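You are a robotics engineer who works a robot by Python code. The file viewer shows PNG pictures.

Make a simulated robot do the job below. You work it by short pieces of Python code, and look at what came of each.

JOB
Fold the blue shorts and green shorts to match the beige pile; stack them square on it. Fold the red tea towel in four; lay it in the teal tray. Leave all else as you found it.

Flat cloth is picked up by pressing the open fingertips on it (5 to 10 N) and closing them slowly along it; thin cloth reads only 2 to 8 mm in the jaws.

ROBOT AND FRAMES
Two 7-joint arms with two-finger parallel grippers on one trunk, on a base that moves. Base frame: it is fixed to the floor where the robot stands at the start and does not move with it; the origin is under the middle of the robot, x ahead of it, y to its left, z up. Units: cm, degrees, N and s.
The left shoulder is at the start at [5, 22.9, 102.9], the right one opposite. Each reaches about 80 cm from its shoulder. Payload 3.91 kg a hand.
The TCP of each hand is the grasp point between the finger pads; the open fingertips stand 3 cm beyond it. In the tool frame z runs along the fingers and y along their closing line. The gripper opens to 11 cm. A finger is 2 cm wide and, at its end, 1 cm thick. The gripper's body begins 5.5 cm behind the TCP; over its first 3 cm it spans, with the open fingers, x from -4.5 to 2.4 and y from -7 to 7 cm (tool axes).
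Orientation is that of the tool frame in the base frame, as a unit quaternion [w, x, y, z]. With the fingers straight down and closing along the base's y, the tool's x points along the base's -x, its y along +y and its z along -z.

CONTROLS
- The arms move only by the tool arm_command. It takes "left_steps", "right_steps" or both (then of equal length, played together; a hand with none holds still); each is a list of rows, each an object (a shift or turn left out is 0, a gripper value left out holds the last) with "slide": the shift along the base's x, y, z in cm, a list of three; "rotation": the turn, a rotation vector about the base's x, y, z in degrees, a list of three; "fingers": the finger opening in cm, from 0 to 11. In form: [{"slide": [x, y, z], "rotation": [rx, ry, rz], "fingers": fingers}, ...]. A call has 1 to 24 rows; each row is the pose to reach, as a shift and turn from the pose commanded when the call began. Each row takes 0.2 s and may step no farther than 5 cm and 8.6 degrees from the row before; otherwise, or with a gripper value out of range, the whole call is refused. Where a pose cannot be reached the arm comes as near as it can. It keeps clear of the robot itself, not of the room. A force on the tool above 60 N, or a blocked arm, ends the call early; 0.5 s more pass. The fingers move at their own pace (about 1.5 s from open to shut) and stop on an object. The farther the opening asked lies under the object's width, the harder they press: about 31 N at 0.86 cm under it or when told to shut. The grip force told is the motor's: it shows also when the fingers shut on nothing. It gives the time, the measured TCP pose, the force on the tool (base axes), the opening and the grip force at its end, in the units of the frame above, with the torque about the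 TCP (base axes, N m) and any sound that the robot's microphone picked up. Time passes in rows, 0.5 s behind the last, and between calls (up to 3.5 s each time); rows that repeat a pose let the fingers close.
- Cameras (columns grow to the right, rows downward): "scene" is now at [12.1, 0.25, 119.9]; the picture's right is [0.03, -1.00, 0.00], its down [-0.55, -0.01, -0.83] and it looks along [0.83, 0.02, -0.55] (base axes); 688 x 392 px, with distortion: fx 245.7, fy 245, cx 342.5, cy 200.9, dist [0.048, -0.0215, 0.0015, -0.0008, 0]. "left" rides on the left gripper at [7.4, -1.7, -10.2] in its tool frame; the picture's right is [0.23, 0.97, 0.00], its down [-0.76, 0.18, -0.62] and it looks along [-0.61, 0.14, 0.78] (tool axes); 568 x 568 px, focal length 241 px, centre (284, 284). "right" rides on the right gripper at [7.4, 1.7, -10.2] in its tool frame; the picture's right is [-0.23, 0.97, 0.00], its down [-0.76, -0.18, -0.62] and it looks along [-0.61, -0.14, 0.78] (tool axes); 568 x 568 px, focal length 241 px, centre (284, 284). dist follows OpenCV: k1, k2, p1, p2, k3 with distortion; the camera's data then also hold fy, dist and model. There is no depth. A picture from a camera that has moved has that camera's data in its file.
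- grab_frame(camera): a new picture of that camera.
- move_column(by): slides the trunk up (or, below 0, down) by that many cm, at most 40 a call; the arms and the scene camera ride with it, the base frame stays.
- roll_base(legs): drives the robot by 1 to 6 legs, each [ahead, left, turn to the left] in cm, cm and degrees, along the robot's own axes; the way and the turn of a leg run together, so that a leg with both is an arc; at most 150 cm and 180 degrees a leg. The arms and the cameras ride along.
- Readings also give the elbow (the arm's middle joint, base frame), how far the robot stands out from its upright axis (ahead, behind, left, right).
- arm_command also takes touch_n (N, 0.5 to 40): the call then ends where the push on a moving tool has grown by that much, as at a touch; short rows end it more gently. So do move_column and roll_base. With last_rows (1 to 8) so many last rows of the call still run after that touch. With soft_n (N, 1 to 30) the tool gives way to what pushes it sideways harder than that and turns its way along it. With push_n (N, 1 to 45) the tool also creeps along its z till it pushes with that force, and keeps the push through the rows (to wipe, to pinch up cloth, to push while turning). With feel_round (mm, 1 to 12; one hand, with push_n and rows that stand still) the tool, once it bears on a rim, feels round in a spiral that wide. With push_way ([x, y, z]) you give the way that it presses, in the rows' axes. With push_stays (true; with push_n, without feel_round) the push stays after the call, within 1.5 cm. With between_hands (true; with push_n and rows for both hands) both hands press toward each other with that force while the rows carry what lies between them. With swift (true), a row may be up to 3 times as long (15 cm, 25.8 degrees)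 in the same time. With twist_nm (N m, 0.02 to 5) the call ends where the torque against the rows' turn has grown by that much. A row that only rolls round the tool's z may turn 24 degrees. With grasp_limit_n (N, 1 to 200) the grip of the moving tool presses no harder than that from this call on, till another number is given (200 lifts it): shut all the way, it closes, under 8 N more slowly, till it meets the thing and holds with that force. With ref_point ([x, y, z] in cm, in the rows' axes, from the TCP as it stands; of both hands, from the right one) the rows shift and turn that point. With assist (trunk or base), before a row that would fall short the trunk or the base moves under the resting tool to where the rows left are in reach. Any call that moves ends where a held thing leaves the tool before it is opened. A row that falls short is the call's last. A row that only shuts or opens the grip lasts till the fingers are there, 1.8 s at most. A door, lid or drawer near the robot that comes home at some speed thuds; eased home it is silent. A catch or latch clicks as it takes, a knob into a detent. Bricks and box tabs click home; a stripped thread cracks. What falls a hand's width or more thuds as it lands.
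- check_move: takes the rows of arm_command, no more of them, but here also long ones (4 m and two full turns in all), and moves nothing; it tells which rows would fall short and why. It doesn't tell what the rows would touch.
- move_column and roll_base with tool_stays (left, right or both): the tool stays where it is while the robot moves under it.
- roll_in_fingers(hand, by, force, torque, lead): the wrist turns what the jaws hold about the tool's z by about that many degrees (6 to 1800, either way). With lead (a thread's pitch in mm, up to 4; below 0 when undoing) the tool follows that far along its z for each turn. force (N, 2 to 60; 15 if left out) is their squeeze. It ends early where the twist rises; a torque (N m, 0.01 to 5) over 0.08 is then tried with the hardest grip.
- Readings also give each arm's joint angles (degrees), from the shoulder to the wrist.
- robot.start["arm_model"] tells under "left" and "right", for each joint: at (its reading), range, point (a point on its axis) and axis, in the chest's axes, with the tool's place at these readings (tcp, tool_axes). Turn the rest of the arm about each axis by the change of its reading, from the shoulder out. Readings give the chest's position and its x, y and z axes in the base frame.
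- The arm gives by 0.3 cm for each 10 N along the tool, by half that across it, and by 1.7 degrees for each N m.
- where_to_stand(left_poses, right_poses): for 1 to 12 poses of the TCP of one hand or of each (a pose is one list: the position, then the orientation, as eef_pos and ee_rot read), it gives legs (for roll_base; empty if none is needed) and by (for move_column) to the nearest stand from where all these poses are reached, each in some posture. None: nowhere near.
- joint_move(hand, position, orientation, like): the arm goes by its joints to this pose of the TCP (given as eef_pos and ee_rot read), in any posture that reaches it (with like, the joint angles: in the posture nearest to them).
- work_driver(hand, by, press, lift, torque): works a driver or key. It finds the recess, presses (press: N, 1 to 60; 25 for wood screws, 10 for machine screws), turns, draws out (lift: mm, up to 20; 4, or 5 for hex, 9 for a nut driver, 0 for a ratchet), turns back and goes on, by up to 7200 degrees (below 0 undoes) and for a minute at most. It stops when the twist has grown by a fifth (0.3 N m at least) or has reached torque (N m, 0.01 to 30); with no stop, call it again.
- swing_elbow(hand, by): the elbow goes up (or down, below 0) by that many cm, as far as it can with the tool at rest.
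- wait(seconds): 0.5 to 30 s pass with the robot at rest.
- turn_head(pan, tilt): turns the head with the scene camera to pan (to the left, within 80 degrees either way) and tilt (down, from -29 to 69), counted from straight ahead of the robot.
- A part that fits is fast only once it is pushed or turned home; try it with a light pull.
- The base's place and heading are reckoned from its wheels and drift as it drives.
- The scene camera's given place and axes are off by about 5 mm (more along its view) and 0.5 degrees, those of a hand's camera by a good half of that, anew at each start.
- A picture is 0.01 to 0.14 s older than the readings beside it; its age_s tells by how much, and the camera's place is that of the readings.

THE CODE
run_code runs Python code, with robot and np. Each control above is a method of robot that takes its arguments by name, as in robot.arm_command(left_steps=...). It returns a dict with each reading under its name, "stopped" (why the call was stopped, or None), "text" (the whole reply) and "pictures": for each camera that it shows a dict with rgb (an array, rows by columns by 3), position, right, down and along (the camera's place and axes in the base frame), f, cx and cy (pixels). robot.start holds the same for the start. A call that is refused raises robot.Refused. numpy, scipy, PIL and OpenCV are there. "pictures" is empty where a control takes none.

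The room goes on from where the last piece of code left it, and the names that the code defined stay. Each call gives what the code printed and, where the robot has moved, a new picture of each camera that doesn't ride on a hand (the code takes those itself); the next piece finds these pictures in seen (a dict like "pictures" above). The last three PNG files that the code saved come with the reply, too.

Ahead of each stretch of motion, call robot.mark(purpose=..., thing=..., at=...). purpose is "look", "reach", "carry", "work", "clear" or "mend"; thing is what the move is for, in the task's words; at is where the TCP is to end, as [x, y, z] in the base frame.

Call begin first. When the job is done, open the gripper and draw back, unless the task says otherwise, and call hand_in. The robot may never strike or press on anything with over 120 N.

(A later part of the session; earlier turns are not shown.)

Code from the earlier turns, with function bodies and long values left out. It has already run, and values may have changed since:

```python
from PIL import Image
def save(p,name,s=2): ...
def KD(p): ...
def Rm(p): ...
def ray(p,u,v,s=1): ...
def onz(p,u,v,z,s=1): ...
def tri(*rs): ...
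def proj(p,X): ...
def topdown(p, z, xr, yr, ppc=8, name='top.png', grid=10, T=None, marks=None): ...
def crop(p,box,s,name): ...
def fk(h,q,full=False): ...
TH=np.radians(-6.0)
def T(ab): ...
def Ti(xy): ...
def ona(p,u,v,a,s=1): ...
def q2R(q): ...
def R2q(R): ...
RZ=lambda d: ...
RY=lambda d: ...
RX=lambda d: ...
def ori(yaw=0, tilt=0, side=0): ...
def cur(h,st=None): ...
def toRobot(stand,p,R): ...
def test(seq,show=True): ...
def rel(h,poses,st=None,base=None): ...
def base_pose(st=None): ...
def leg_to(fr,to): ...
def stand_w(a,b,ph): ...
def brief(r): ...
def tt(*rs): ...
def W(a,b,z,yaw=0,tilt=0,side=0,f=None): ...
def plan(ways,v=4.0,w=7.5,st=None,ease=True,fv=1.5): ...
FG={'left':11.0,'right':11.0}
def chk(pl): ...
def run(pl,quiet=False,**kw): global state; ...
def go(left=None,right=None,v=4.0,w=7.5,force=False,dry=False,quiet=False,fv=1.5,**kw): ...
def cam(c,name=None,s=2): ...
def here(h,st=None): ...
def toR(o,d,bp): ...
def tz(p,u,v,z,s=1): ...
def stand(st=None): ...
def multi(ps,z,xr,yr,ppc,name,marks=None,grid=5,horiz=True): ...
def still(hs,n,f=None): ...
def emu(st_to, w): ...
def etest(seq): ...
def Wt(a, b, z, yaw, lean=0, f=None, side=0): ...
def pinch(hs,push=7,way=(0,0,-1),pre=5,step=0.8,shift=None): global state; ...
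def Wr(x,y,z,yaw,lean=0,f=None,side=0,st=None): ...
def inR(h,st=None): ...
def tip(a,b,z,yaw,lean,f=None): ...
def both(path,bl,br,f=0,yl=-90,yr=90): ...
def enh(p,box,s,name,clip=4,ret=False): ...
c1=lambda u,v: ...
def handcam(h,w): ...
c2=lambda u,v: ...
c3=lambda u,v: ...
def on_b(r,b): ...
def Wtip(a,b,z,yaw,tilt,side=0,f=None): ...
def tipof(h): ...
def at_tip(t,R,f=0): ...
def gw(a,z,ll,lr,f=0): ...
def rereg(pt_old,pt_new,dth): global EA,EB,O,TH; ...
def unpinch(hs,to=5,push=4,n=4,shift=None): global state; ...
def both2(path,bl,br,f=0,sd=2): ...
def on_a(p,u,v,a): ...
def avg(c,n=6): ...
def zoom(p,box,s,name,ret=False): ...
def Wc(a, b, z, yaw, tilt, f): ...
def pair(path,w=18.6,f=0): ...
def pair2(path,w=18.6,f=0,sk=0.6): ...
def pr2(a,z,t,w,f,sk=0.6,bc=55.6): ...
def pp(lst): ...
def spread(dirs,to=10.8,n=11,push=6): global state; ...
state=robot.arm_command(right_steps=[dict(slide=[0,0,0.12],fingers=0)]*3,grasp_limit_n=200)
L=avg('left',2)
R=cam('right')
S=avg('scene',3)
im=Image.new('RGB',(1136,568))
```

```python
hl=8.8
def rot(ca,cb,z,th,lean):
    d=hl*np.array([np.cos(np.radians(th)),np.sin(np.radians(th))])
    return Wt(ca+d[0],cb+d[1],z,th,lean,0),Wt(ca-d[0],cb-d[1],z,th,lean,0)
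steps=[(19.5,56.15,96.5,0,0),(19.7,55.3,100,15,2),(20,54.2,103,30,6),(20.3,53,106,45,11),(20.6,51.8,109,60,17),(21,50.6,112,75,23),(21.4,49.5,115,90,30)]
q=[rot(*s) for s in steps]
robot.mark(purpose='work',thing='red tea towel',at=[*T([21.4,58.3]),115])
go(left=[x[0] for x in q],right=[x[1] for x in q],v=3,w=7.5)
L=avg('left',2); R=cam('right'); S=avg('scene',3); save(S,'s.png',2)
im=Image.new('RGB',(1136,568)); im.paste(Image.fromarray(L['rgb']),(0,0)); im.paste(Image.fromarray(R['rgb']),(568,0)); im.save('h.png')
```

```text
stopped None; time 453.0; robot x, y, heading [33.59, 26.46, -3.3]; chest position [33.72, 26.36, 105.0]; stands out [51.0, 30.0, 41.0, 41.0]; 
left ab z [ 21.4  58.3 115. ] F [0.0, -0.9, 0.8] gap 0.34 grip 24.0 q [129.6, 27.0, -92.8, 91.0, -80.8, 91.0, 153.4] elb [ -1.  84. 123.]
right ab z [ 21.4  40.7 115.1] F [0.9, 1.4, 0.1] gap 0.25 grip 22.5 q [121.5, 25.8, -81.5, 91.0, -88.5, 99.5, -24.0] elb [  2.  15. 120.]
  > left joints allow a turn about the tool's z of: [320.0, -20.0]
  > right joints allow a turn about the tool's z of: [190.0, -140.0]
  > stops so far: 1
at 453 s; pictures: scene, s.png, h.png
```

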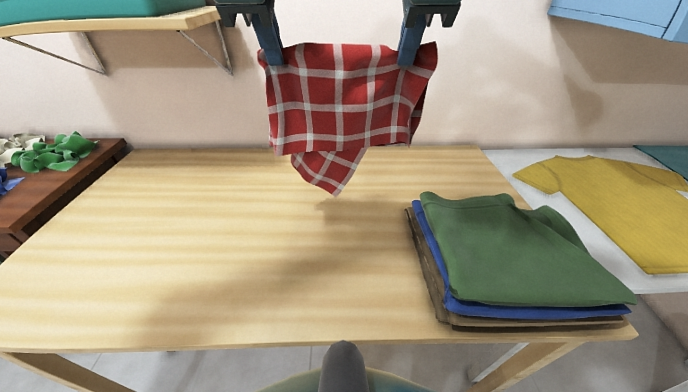

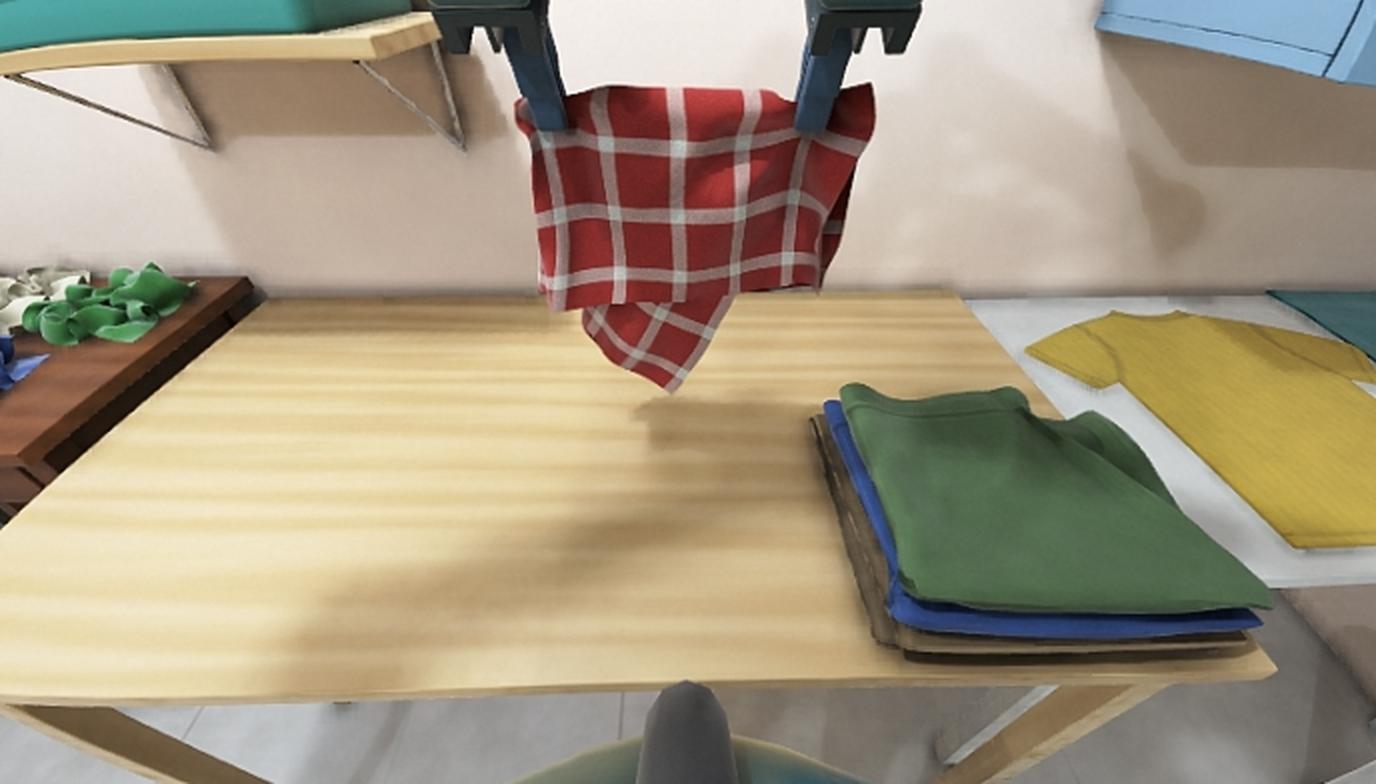

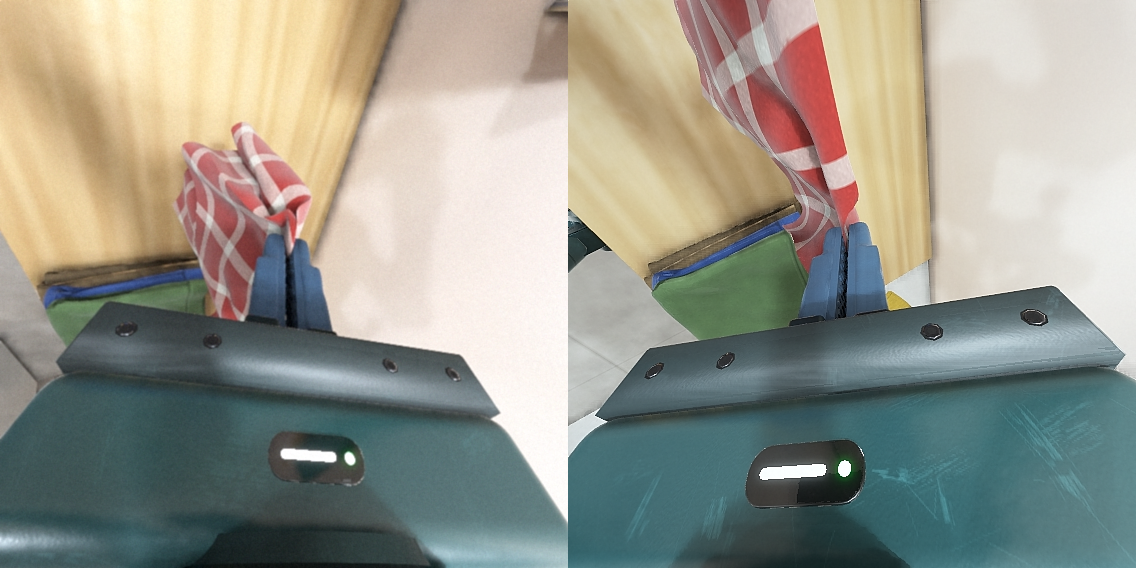

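```python
robot.mark(purpose='mend',thing='red tea towel',at=[*T([21.4,49]),132])
state=robot.move_column(by=17); brief(state)
l=here('left'); r=here('right')
go(left=[Wt(l[0],l[1]+7,l[2],90,30,0)],right=[Wt(r[0],r[1]+8,r[2],90,30,0)],v=3,quiet=True)
go(left=[Wt(l[0],l[1]+7,l[2],90,30,4),Wt(l[0]-2,l[1]+12,l[2]+3,70,30,5),Wt(l[0]-4,l[1]+22,l[2]-6,20,35,5)],v=3.5)
S=avg('scene',3); save(S,'s.png',2); L=avg('left',2); R=cam('right')
im=Image.new('RGB',(1136,568)); im.paste(Image.fromarray(L['rgb']),(0,0)); im.paste(Image.fromarray(R['rgb']),(568,0)); im.save('h.png')
```

```text
stopped None; time 456.1; robot x, y, heading [33.59, 26.46, -3.3]; chest position [33.72, 26.35, 121.98]; stands out [51.0, 30.0, 41.0, 41.0]; 
left ab z [ 21.4  58.3 132. ] F [-0.1, -1.2, 1.0] gap 0.34 grip 23.7 q [129.9, 27.1, -93.3, 91.0, -80.6, 90.6, 153.4] elb [ -1.  84. 140.]
right ab z [ 21.4  40.7 132. ] F [0.6, 2.0, 0.4] gap 0.25 grip 22.7 q [121.6, 25.8, -81.7, 91.0, -88.4, 99.4, -23.9] elb [  2.  15. 137.]
  > stops so far: 1
stopped None; time 461.0; robot x, y, heading [33.59, 26.46, -3.3]; chest position [33.71, 26.35, 122.02]; stands out [51.0, 30.0, 57.0, 34.0]; 
left ab z [ 17.5  80.3 126. ] F [0.4, 0.6, 1.2] gap 4.93 grip 0.1 q [125.4, 69.2, -92.0, 114.6, -89.9, 88.4, 64.7] elb [-12. 100. 129.]
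right ab z [ 21.4  48.7 132. ] F [0.8, -0.2, 0.0] gap 0.25 grip 22.4 q [122.0, 12.5, -82.3, 81.9, -89.4, 98.7, -20.1] elb [  4.  21. 138.]
  > left joints allow a turn about the tool's z of: [230.0, -100.0]
  > stops so far: 1
at 462 s; pictures: scene, s.png, h.png
```

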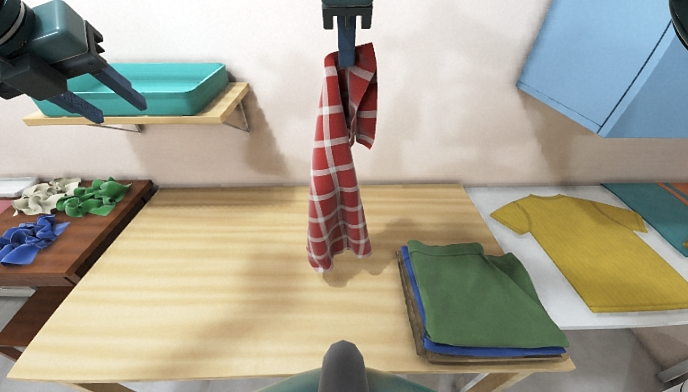

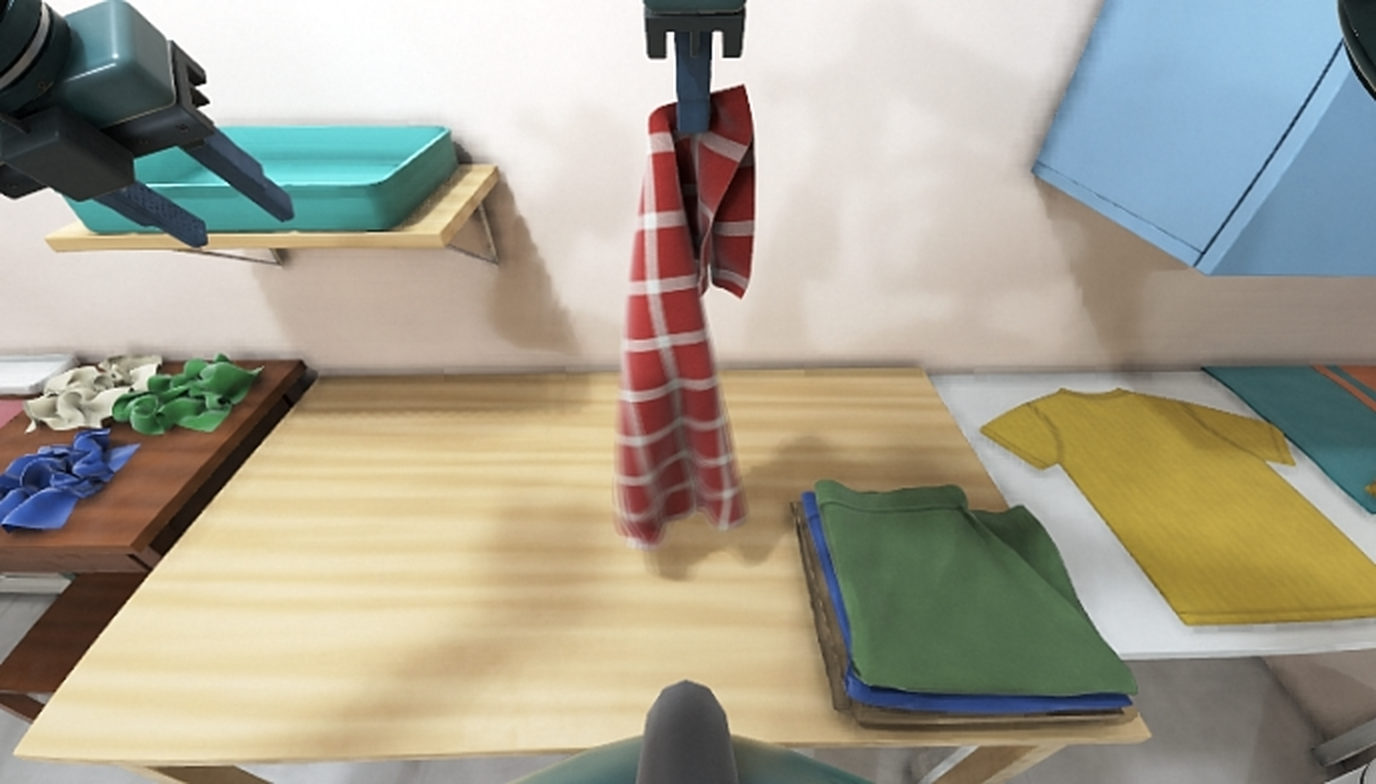

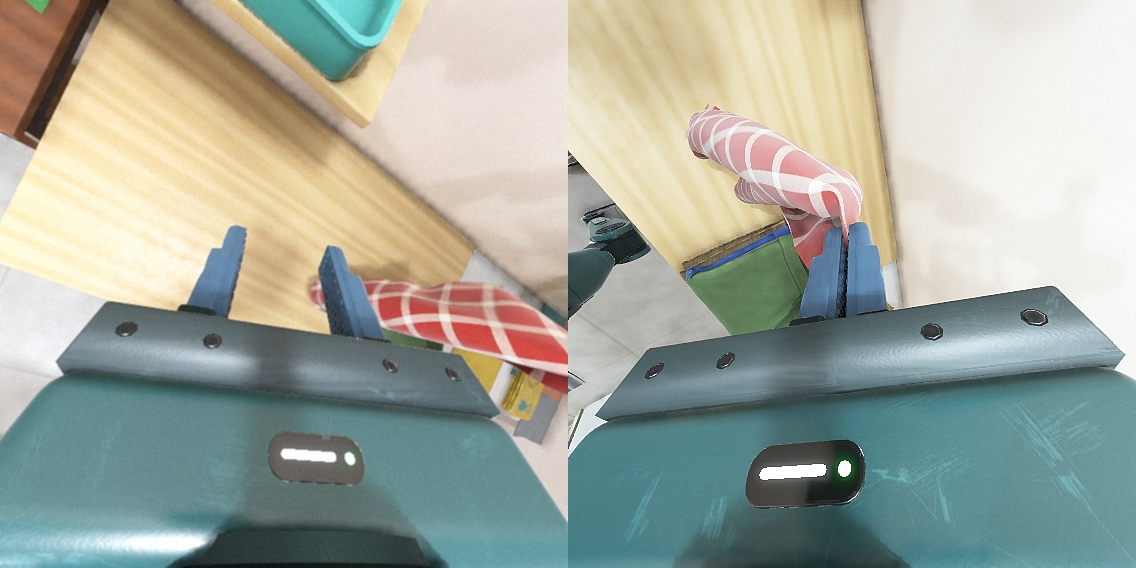

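```python
S=cam('scene'); zoom(S,(295,25,395,165),7,'e1.png'); zoom(S,(290,150,390,290),7,'e2.png'); R=cam('right'); zoom(R,(110,90,330,310),4,'e3.png')
```

```text
at 464 s; pictures: e1.png, e2.png, e3.png
```

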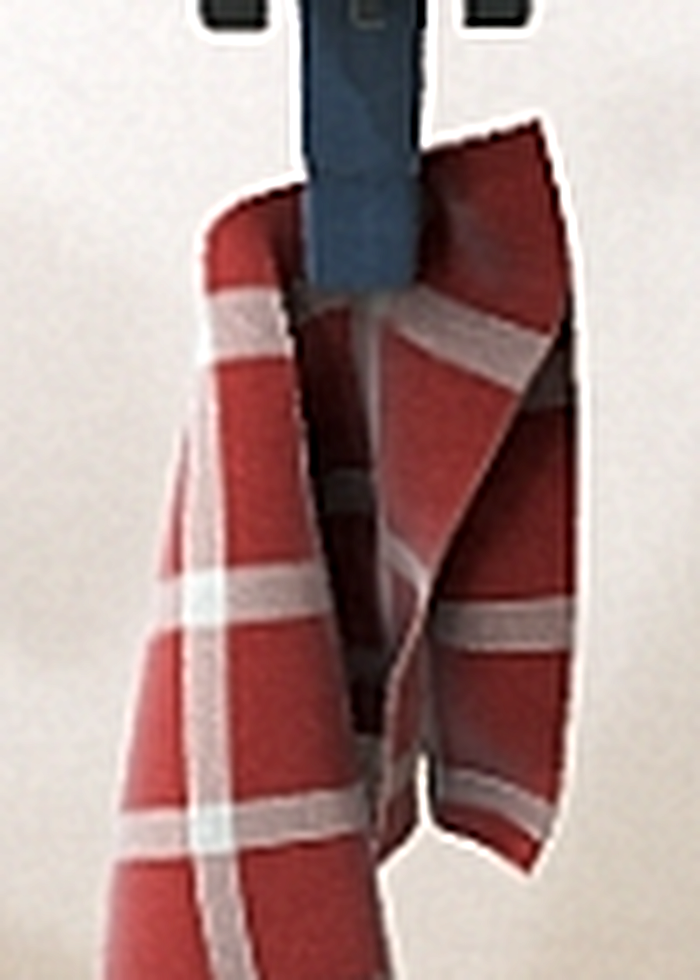

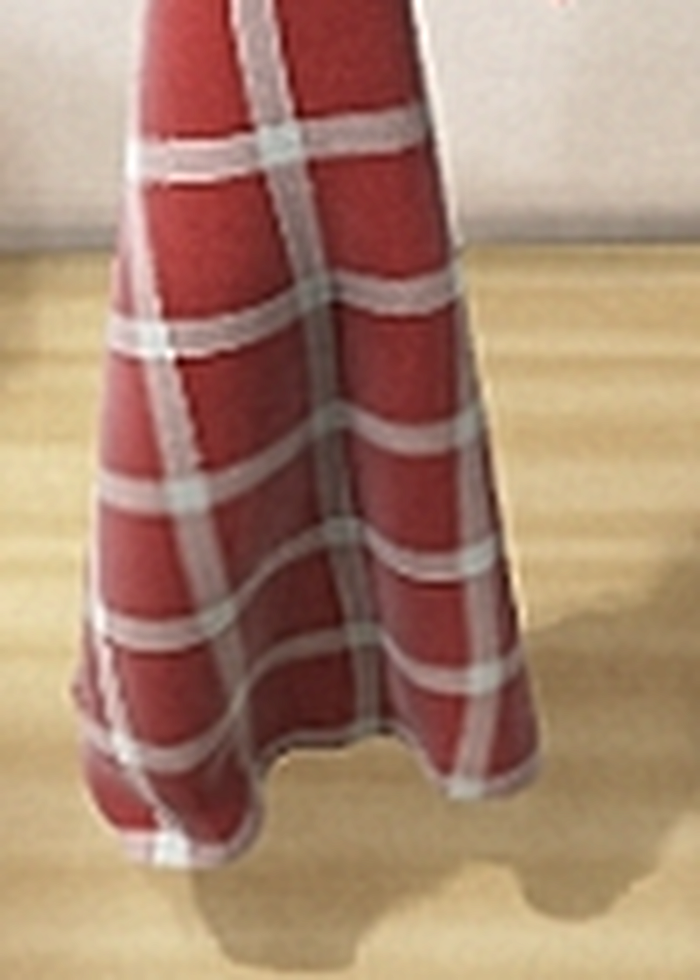

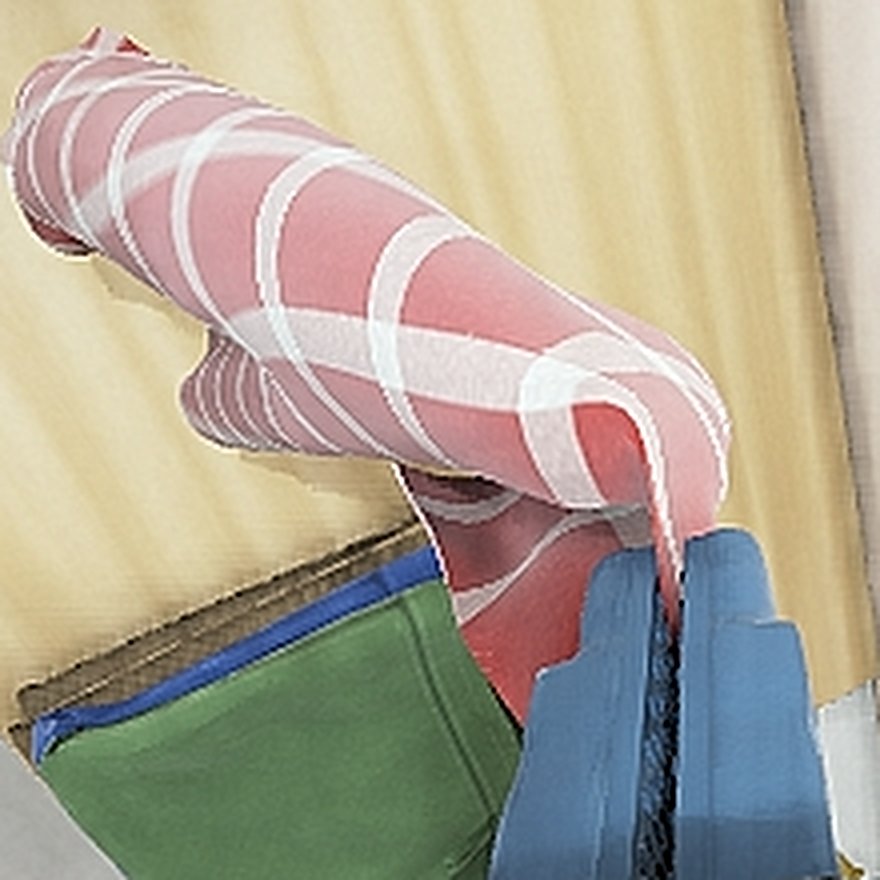

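```python
print(on_a(S,371,150,21),on_a(S,371,150,23),on_a(S,349,148,19),on_a(S,320,273,20))
robot.mark(purpose='reach',thing='red tea towel',at=[*T([24,50]),114])
pr=[Wt(23,47.8,131.5,45,28,0),Wt(25.5,46.5,130.5,0,25,0),Wt(28,45.5,130,-50,22,0)]
pl=[W(17,76,124,0,45,0,5),W(16.5,69,120,-25,58,0,5),W(17,61,117,-50,70,0,5)]
go(left=pl,right=pr,v=3,w=6)
state=robot.wait(seconds=1.5)
S=cam('scene'); save(S,'s.png',2); L=cam('left'); R=cam('right')
im=Image.new('RGB',(1136,568)); im.paste(Image.fromarray(L['rgb']),(0,0)); im.paste(Image.fromarray(R['rgb']),(568,0)); im.save('h.png')
```

```text
[ 21.   44.5 116.2] [ 23.   44.3 115. ] [ 19.   48.2 117.7] [20.  55.4 79.3]
stopped None; time 469.7; robot x, y, heading [33.59, 26.46, -3.3]; chest position [33.72, 26.35, 122.07]; stands out [59.0, 30.0, 57.0, 33.0]; 
left ab z [ 17.1  61.  116.9] F [0.7, 0.9, 1.4] gap 4.93 grip 0.1 q [102.7, 69.1, -101.1, 132.1, -119.3, 20.9, 35.5] elb [-10. 100. 124.]
right ab z [ 28.   45.5 130. ] F [0.4, 0.0, 0.0] gap 0.25 grip 23.0 q [117.3, 10.9, -84.2, 64.7, -88.2, 98.2, 104.8] elb [  5.  22. 136.]
  > left joints allow a turn about the tool's z of: [260.0, -150.0]
  > right joints allow a turn about the tool's z of: [70.0, -270.0]
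  > stops so far: 1
at 472 s; pictures: scene, s.png, h.png
```

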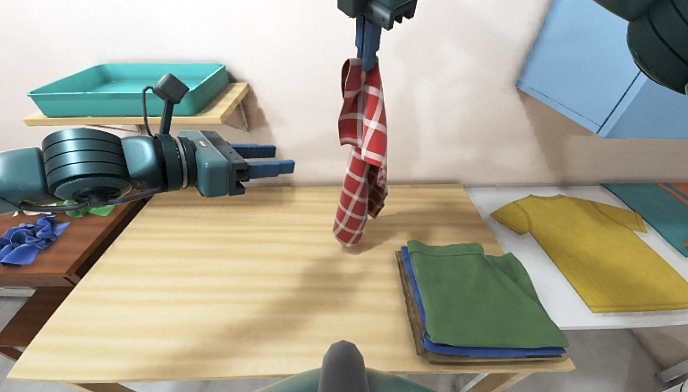

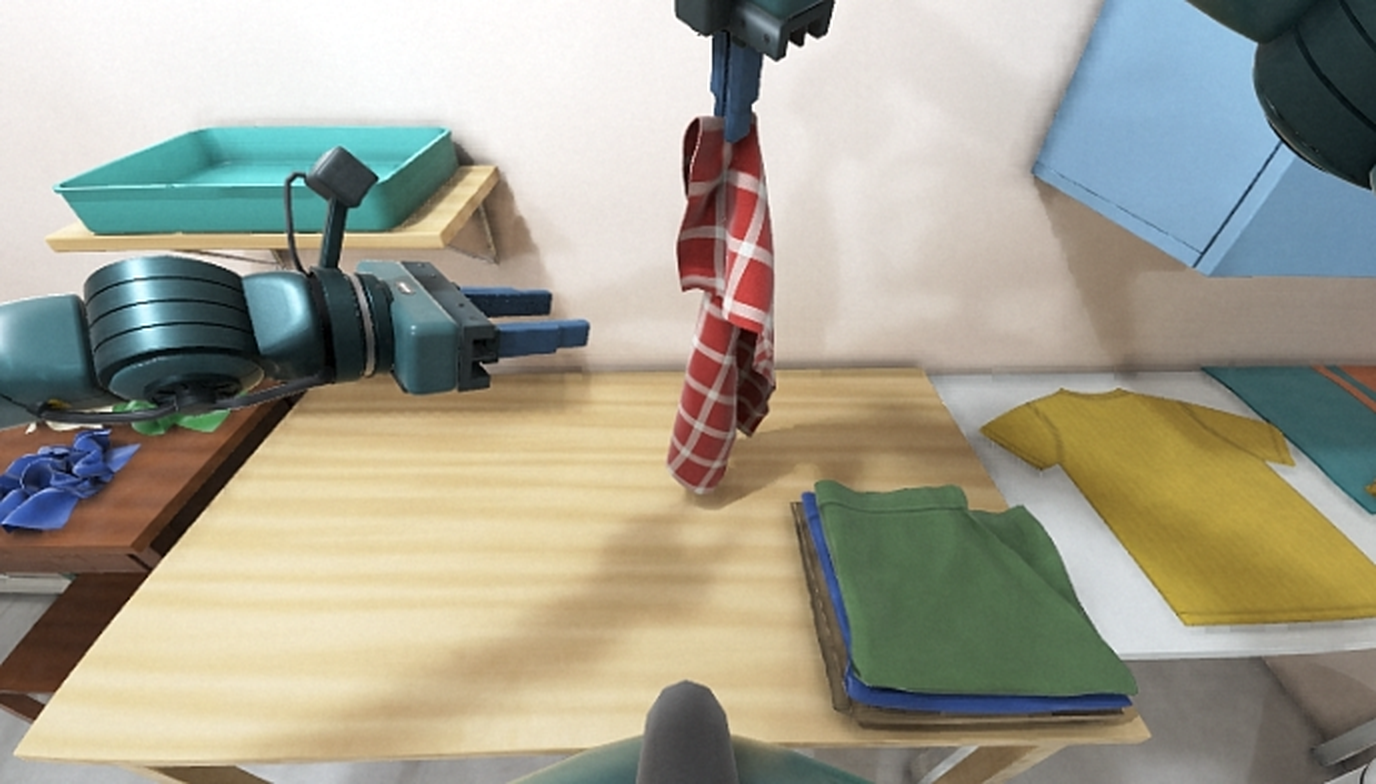

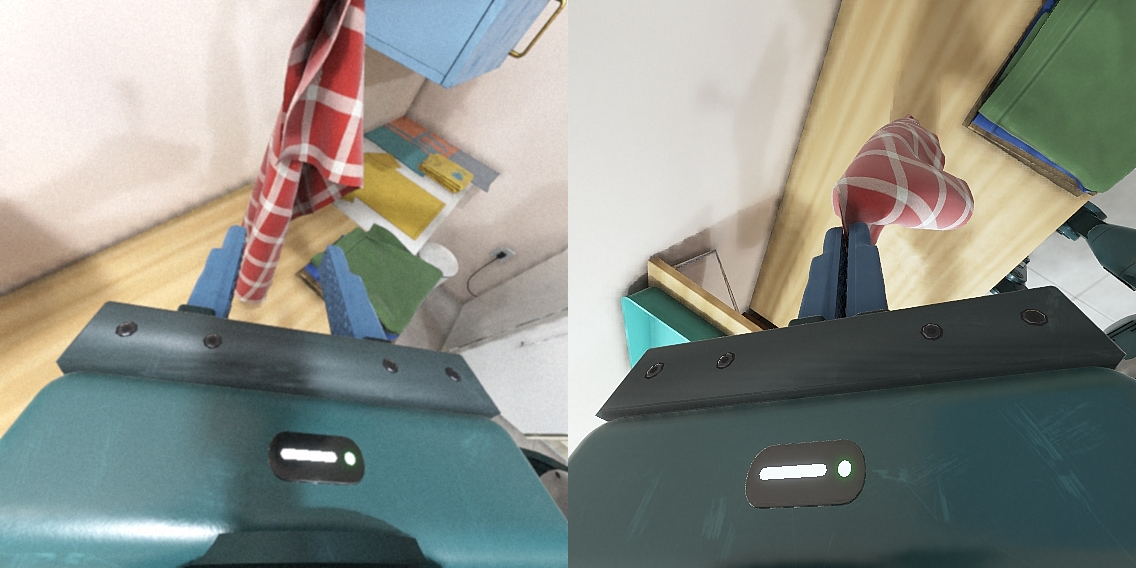

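```python
S=avg('scene',3); L=avg('left',3)
zoom(S,(325,50,405,190),7,'e1.png'); zoom(L,(230,0,390,240),4,'e2.png')
```

```text
at 472 s; pictures: e1.png, e2.png
```

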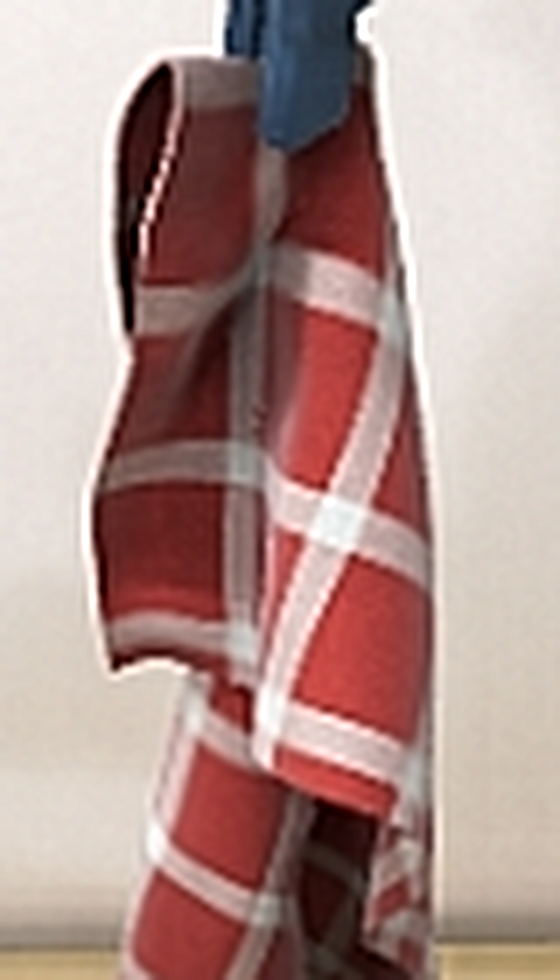

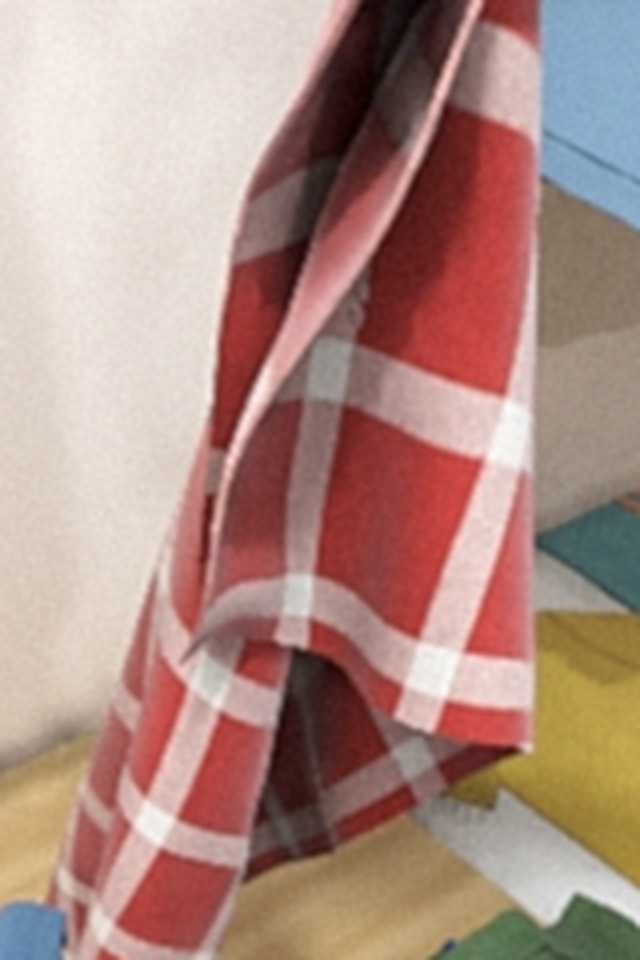

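```python
def s_(x,y): return ray(S,325+x/7,50+y/7)
def l_(x,y): return ray(L,230+x/4,y/4)
print('D',tt(s_(112,670),l_(182,662)))
print('cross u1.3 v4',tt(s_(242,640),l_(297,598)))
print('edge u6',tt(s_(100,472),l_(245,412)))
print('cross u6 v4',tt(s_(245,465),l_(328,370)))
print('cross u1.3 v9',tt(s_(268,715),l_(432,668)))
print('cross u6 v9',tt(s_(335,522),l_(510,432)))
print('edge u11',tt(s_(135,312),l_(450,60)))
print('cam',np.r_[Ti(np.array(L['position'])),L['position'][2]])
for t in (113,115,117,119): print(t,'C edge u?',tz(L,230+208/4,470/4,t),tz(L,230+238/4,235/4,t+4.8))
```

```text
D (array([ 28.1,  49.8, 112.9]), [0.09, 0.09])
cross u1.3 v4 (array([ 27.7,  46.1, 114. ]), [0.2, 0.2])
edge u6 (array([ 27.6,  50. , 118.8]), [0.18, 0.18])
cross u6 v4 (array([ 28.6,  46.2, 118.7]), [0.15, 0.15])
cross u1.3 v9 (array([ 23.6,  45.6, 114.2]), [0.06, 0.06])
cross u6 v9 (array([ 24.8,  44.2, 118.8]), [0.15, 0.15])
edge u11 (array([ 25.7,  49.1, 123.9]), [0.19, 0.19])
cam [ 13.70991216  67.573215   127.29      ]
113 C edge u? [34.4 42.5] [36.2 40.9]
115 C edge u? [31.5 46. ] [31.5 46.5]
117 C edge u? [28.6 49.5] [26.7 52.2]
119 C edge u? [25.7 53. ] [22.  57.8]
at 472 s; pictures: none, as the robot has not moved
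```

```python
robot.mark(purpose='reach',thing='red tea towel',at=[*T([27.7,50.3]),115])
go(left=[Wtip(24.5,57.5,115.5,-68,76,0,4.5),Wtip(27.4,52,115.2,-82,80,0,4.5)],v=3)
S=avg('scene',3); L=avg('left',3)
zoom(S,(285,50,405,190),6,'e1.png'); zoom(L,(184,60,384,300),4,'e2.png'); print(tipof('left'))
```

```text
stopped None; time 473.4; robot x, y, heading [33.58, 26.46, -3.3]; chest position [33.73, 26.35, 122.1]; stands out [60.0, 30.0, 49.0, 33.0]; 
left ab z [ 26.9  54.9 115.8] F [0.8, 1.1, 1.4] gap 4.62 grip 0.0 q [74.7, 42.5, -72.6, 86.4, -32.6, 44.2, -70.7] elb [  1.  92. 116.]
right ab z [ 28.   45.5 130. ] F [0.4, -0.1, -0.2] gap 0.25 grip 23.0 q [117.3, 11.0, -84.2, 64.8, -88.2, 98.2, 104.7] elb [  5.  22. 136.]
  > left joints allow a turn about the tool's z of: [120.0, -290.0]
  > stops so far: 1
[ 27.3058662   51.97374454 115.29607021]
at 474 s; pictures: scene, e1.png, e2.png
```

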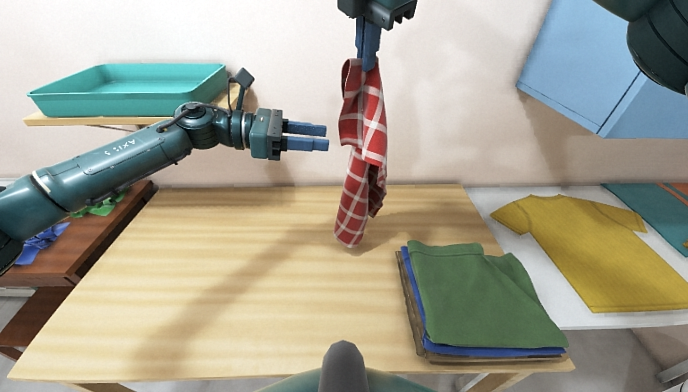

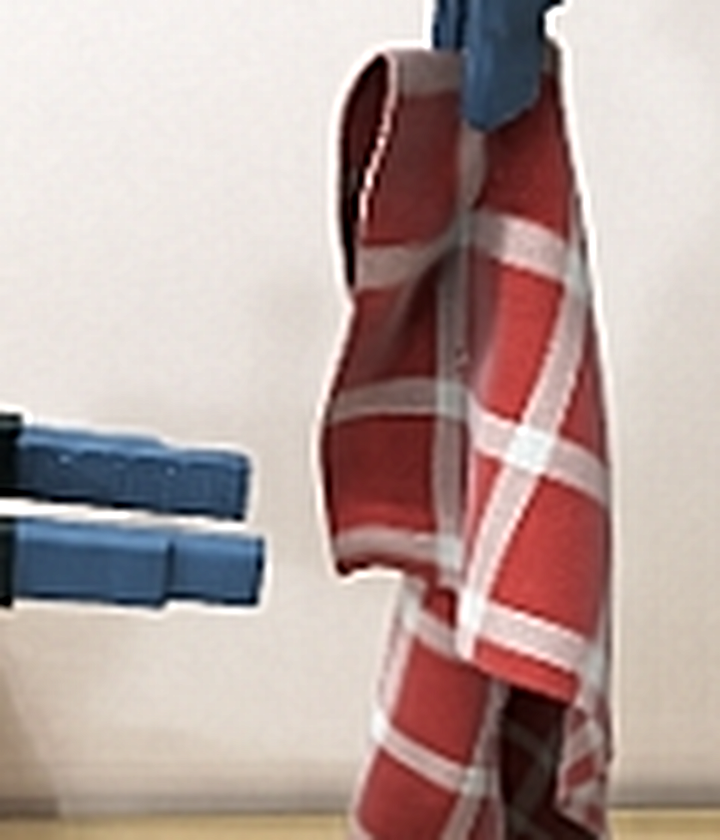

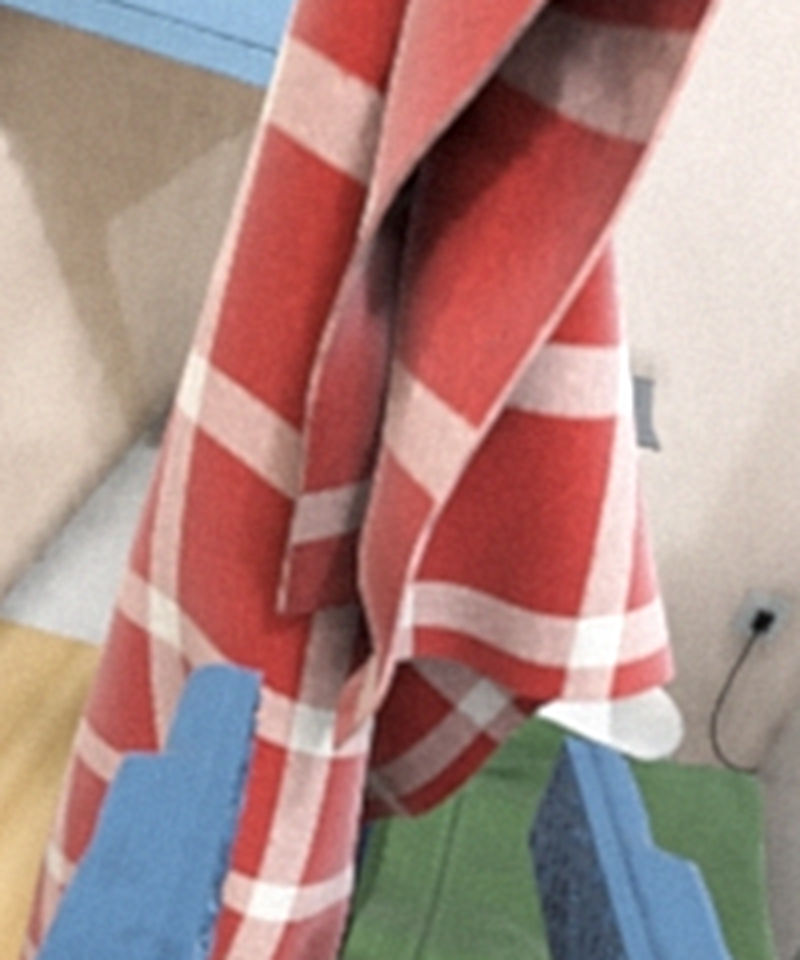

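```python
def l2(x,y): return ray(L,184+x/4,60+y/4)
def mk(p,q):
    P=np.r_[T(p[:2]),p[2]]; Q=np.r_[T(q[:2]),q[2]]; return (P,(Q-P)/np.linalg.norm(Q-P))
old=mk([13.71,67.57,127.29],[34.4,42.5,113])
print('C edge u2.3',tt(old,l2(296,520)),'u7',tt(old,l2(372,215)))
print('D',tt(ray(S,285+338/6,50+572/6),l2(335,750)),'u6',tt(ray(S,285+327/6,50+405/6),l2(455,462)))
for z in (112,113,114,115): print(z,'C',tz(L,184+282/4,60+612/4,z))
```

```text
C edge u2.3 (array([ 30.1,  47.7, 116. ]), [0.0, 0.0]) u7 (array([ 28.5,  50.5, 119.6]), [2.06, 2.06])
D (array([ 28.4,  49.7, 112.9]), [0.08, 0.08]) u6 (array([ 27.6,  50. , 118.9]), [0.12, 0.12])
112 C [30.6 44.6]
113 C [30.4 46.1]
114 C [30.1 47.6]
115 C [29.9 49.1]
at 474 s; pictures: none, as the robot has not moved
```

```python
robot.mark(purpose='reach',thing='red tea towel',at=[*T([27.2,50.4]),115.2])
go(left=[Wtip(27.3,50,114.9,-84,80,0,3.4),Wtip(27.5,47.4,114.7,-85,80,0,3.2)],v=1.5,quiet=True)
L0=avg('left',2)
state=robot.arm_command(left_steps=[dict(slide=[0,0,0],fingers=0)]*2,grasp_limit_n=200); FG['left']=0; brief(state)
S=avg('scene',3); L=avg('left',2)
zoom(S,(285,50,405,190),6,'e1.png')
im=Image.new('RGB',(1200,720)); im.paste(zoom(L0,(184,100,384,340),3,None),(0,0)); im.paste(zoom(L,(184,100,384,340),3,None),(600,0)); im.save('e2.png')
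```

```text
stopped None; time 476.2; robot x, y, heading [33.59, 26.46, -3.3]; chest position [33.73, 26.35, 122.1]; stands out [60.0, 30.0, 46.0, 33.0]; 
left ab z [ 27.3  50.3 115.1] F [0.8, 0.8, 1.3] gap 0.19 grip 31.2 q [75.0, 35.4, -73.6, 82.6, -34.2, 43.5, -70.5] elb [  3.  88. 116.]
right ab z [ 28.   45.5 130. ] F [0.3, 0.0, -0.2] gap 0.25 grip 22.6 q [117.3, 11.0, -84.2, 64.8, -88.2, 98.2, 104.7] elb [  5.  22. 136.]
  > left joints allow a turn about the tool's z of: [120.0, -300.0]
  > stops so far: 1
at 476 s; pictures: scene, e1.png, e2.png
```

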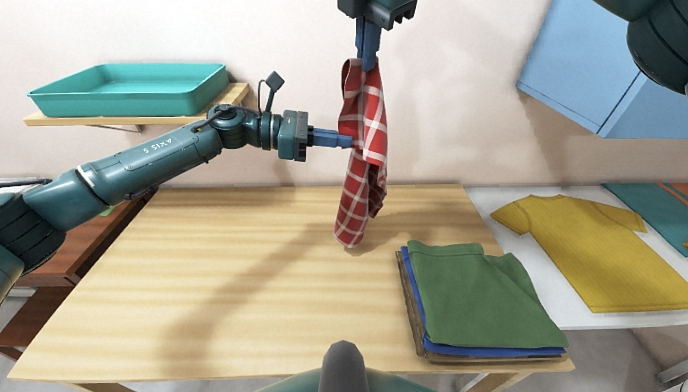

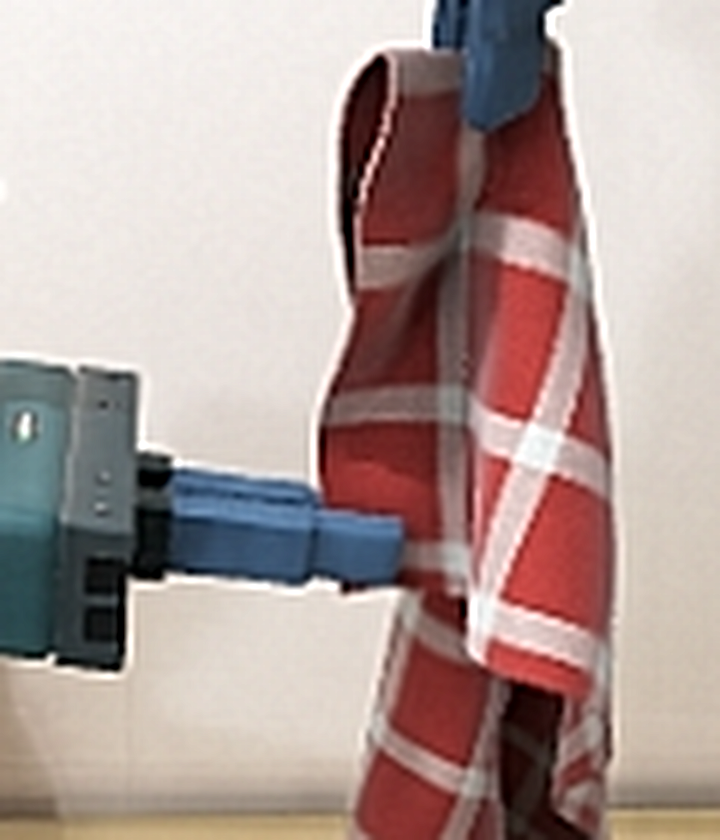

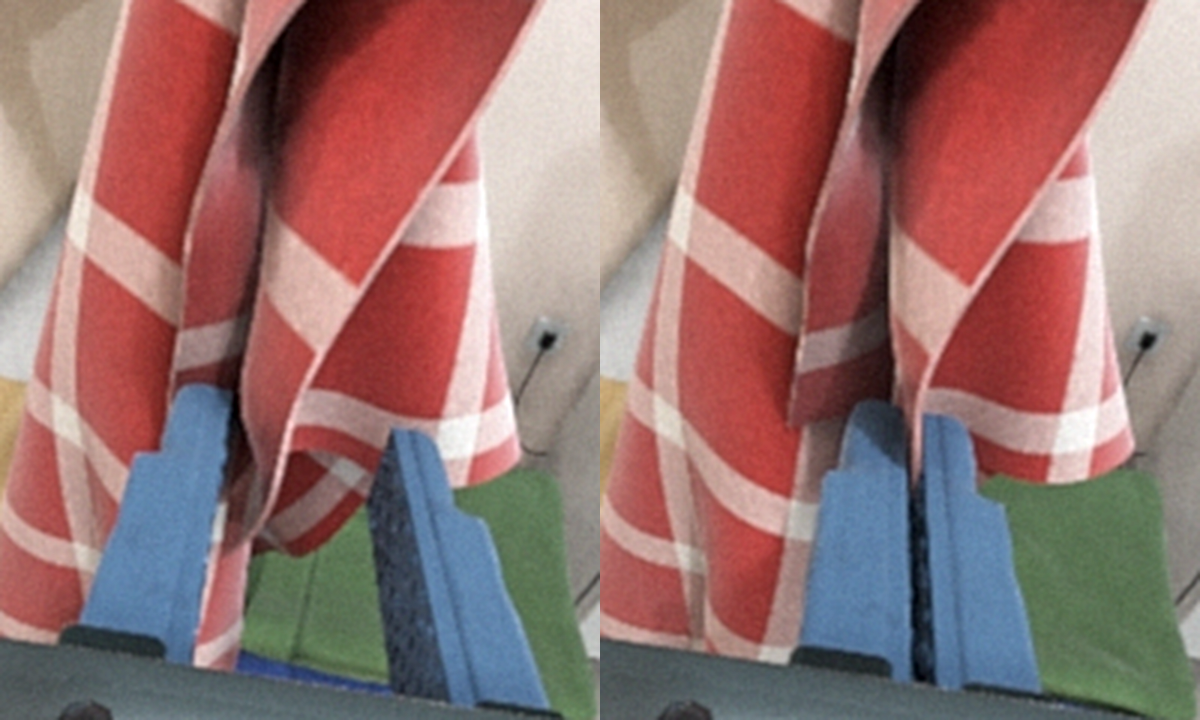

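```python
robot.mark(purpose='mend',thing='red tea towel',at=[*T([24,57]),139])
r=here('right')
go(left=[Wtip(26.5,53,121,-85,75,0,0),Wtip(26,55.5,124,-85,70,0,0)],right=[Wt(r[0],r[1],r[2],-50,22,0),Wt(r[0],r[1],r[2],-50,22,0)],v=3,quiet=True)
def Wl(a,b,z,yaw,tilt,lean,f):
    Rr=RZ(np.degrees(TH))*RY(-lean)*ori(yaw,tilt,0); return (np.r_[T([a,b]),z]-Rr.apply([0,0,3]),Rr,f)
pl=[Wtip(26,56,125,-85,68,0,0),Wl(25.5,57,131,-88,45,12,0),Wl(25,57,137.5,-90,20,25,0)]
pr=[Wt(r[0],r[1],r[2],-50,22,4),Wt(24,36,131,-15,25,4.5),W(18,32,120,25,45,0,4.5)]
go(left=pl,right=pr,v=3.2,w=7.5)
state=robot.wait(seconds=1.5)
S=avg('scene',2); save(S,'s.png',2); L=cam('left'); R=cam('right')
im=Image.new('RGB',(1136,568)); im.paste(Image.fromarray(L['rgb']),(0,0)); im.paste(Image.fromarray(R['rgb']),(568,0)); im.save('h.png')
```

```text
stopped None; time 481.5; robot x, y, heading [33.59, 26.46, -3.3]; chest position [33.7, 26.35, 122.06]; stands out [55.0, 30.0, 41.0, 55.0]; 
left ab z [ 23.9  58.1 140.1] F [0.2, 0.5, 0.8] gap 0.19 grip 31.1 q [131.5, 25.9, -90.4, 69.6, -63.7, 87.0, -44.5] elb [ -1.  84. 141.]
right ab z [ 18.  32. 120.] F [0.6, -0.1, 0.0] gap 4.31 grip 0.1 q [105.2, 61.9, -82.1, 128.4, -103.1, 70.1, 47.0] elb [ -6.  -0. 127.]
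  > left joints allow a turn about the tool's z of: [130.0, -240.0]
  > right joints allow a turn about the tool's z of: [120.0, -220.0]
  > stops so far: 1
at 484 s; pictures: scene, s.png, h.png
```

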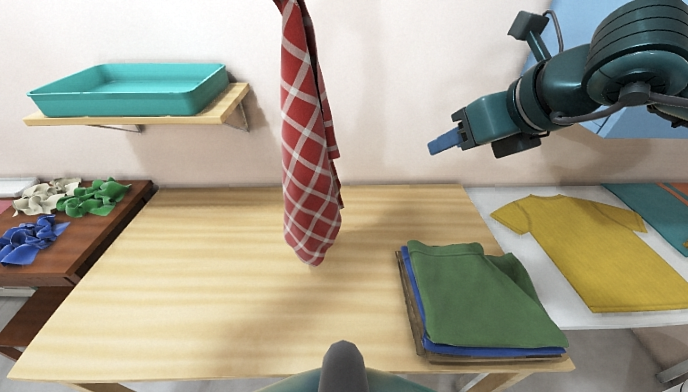

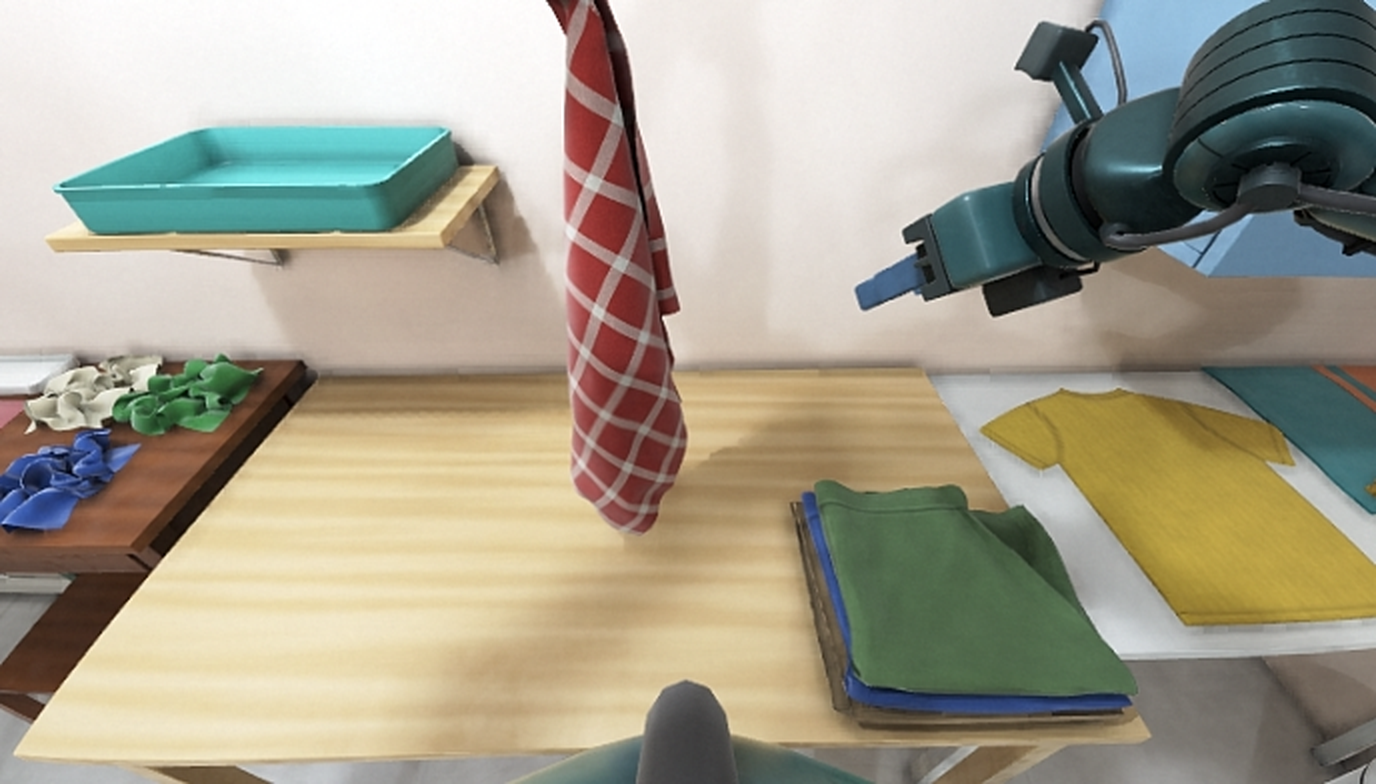

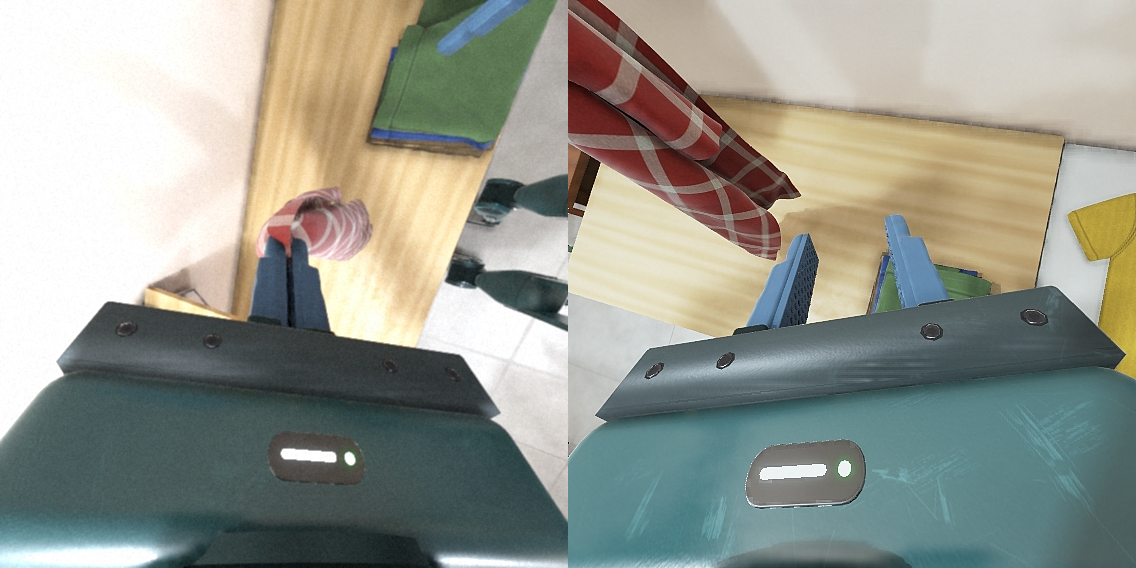

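```python
S=cam('scene'); R=cam('right'); L=cam('left')
zoom(S,(265,0,365,200),5,'e1.png'); zoom(R,(0,0,260,280),4,'e2.png'); zoom(L,(240,160,400,290),6,'e3.png')
```

```text
at 487 s; pictures: e1.png, e2.png, e3.png
```

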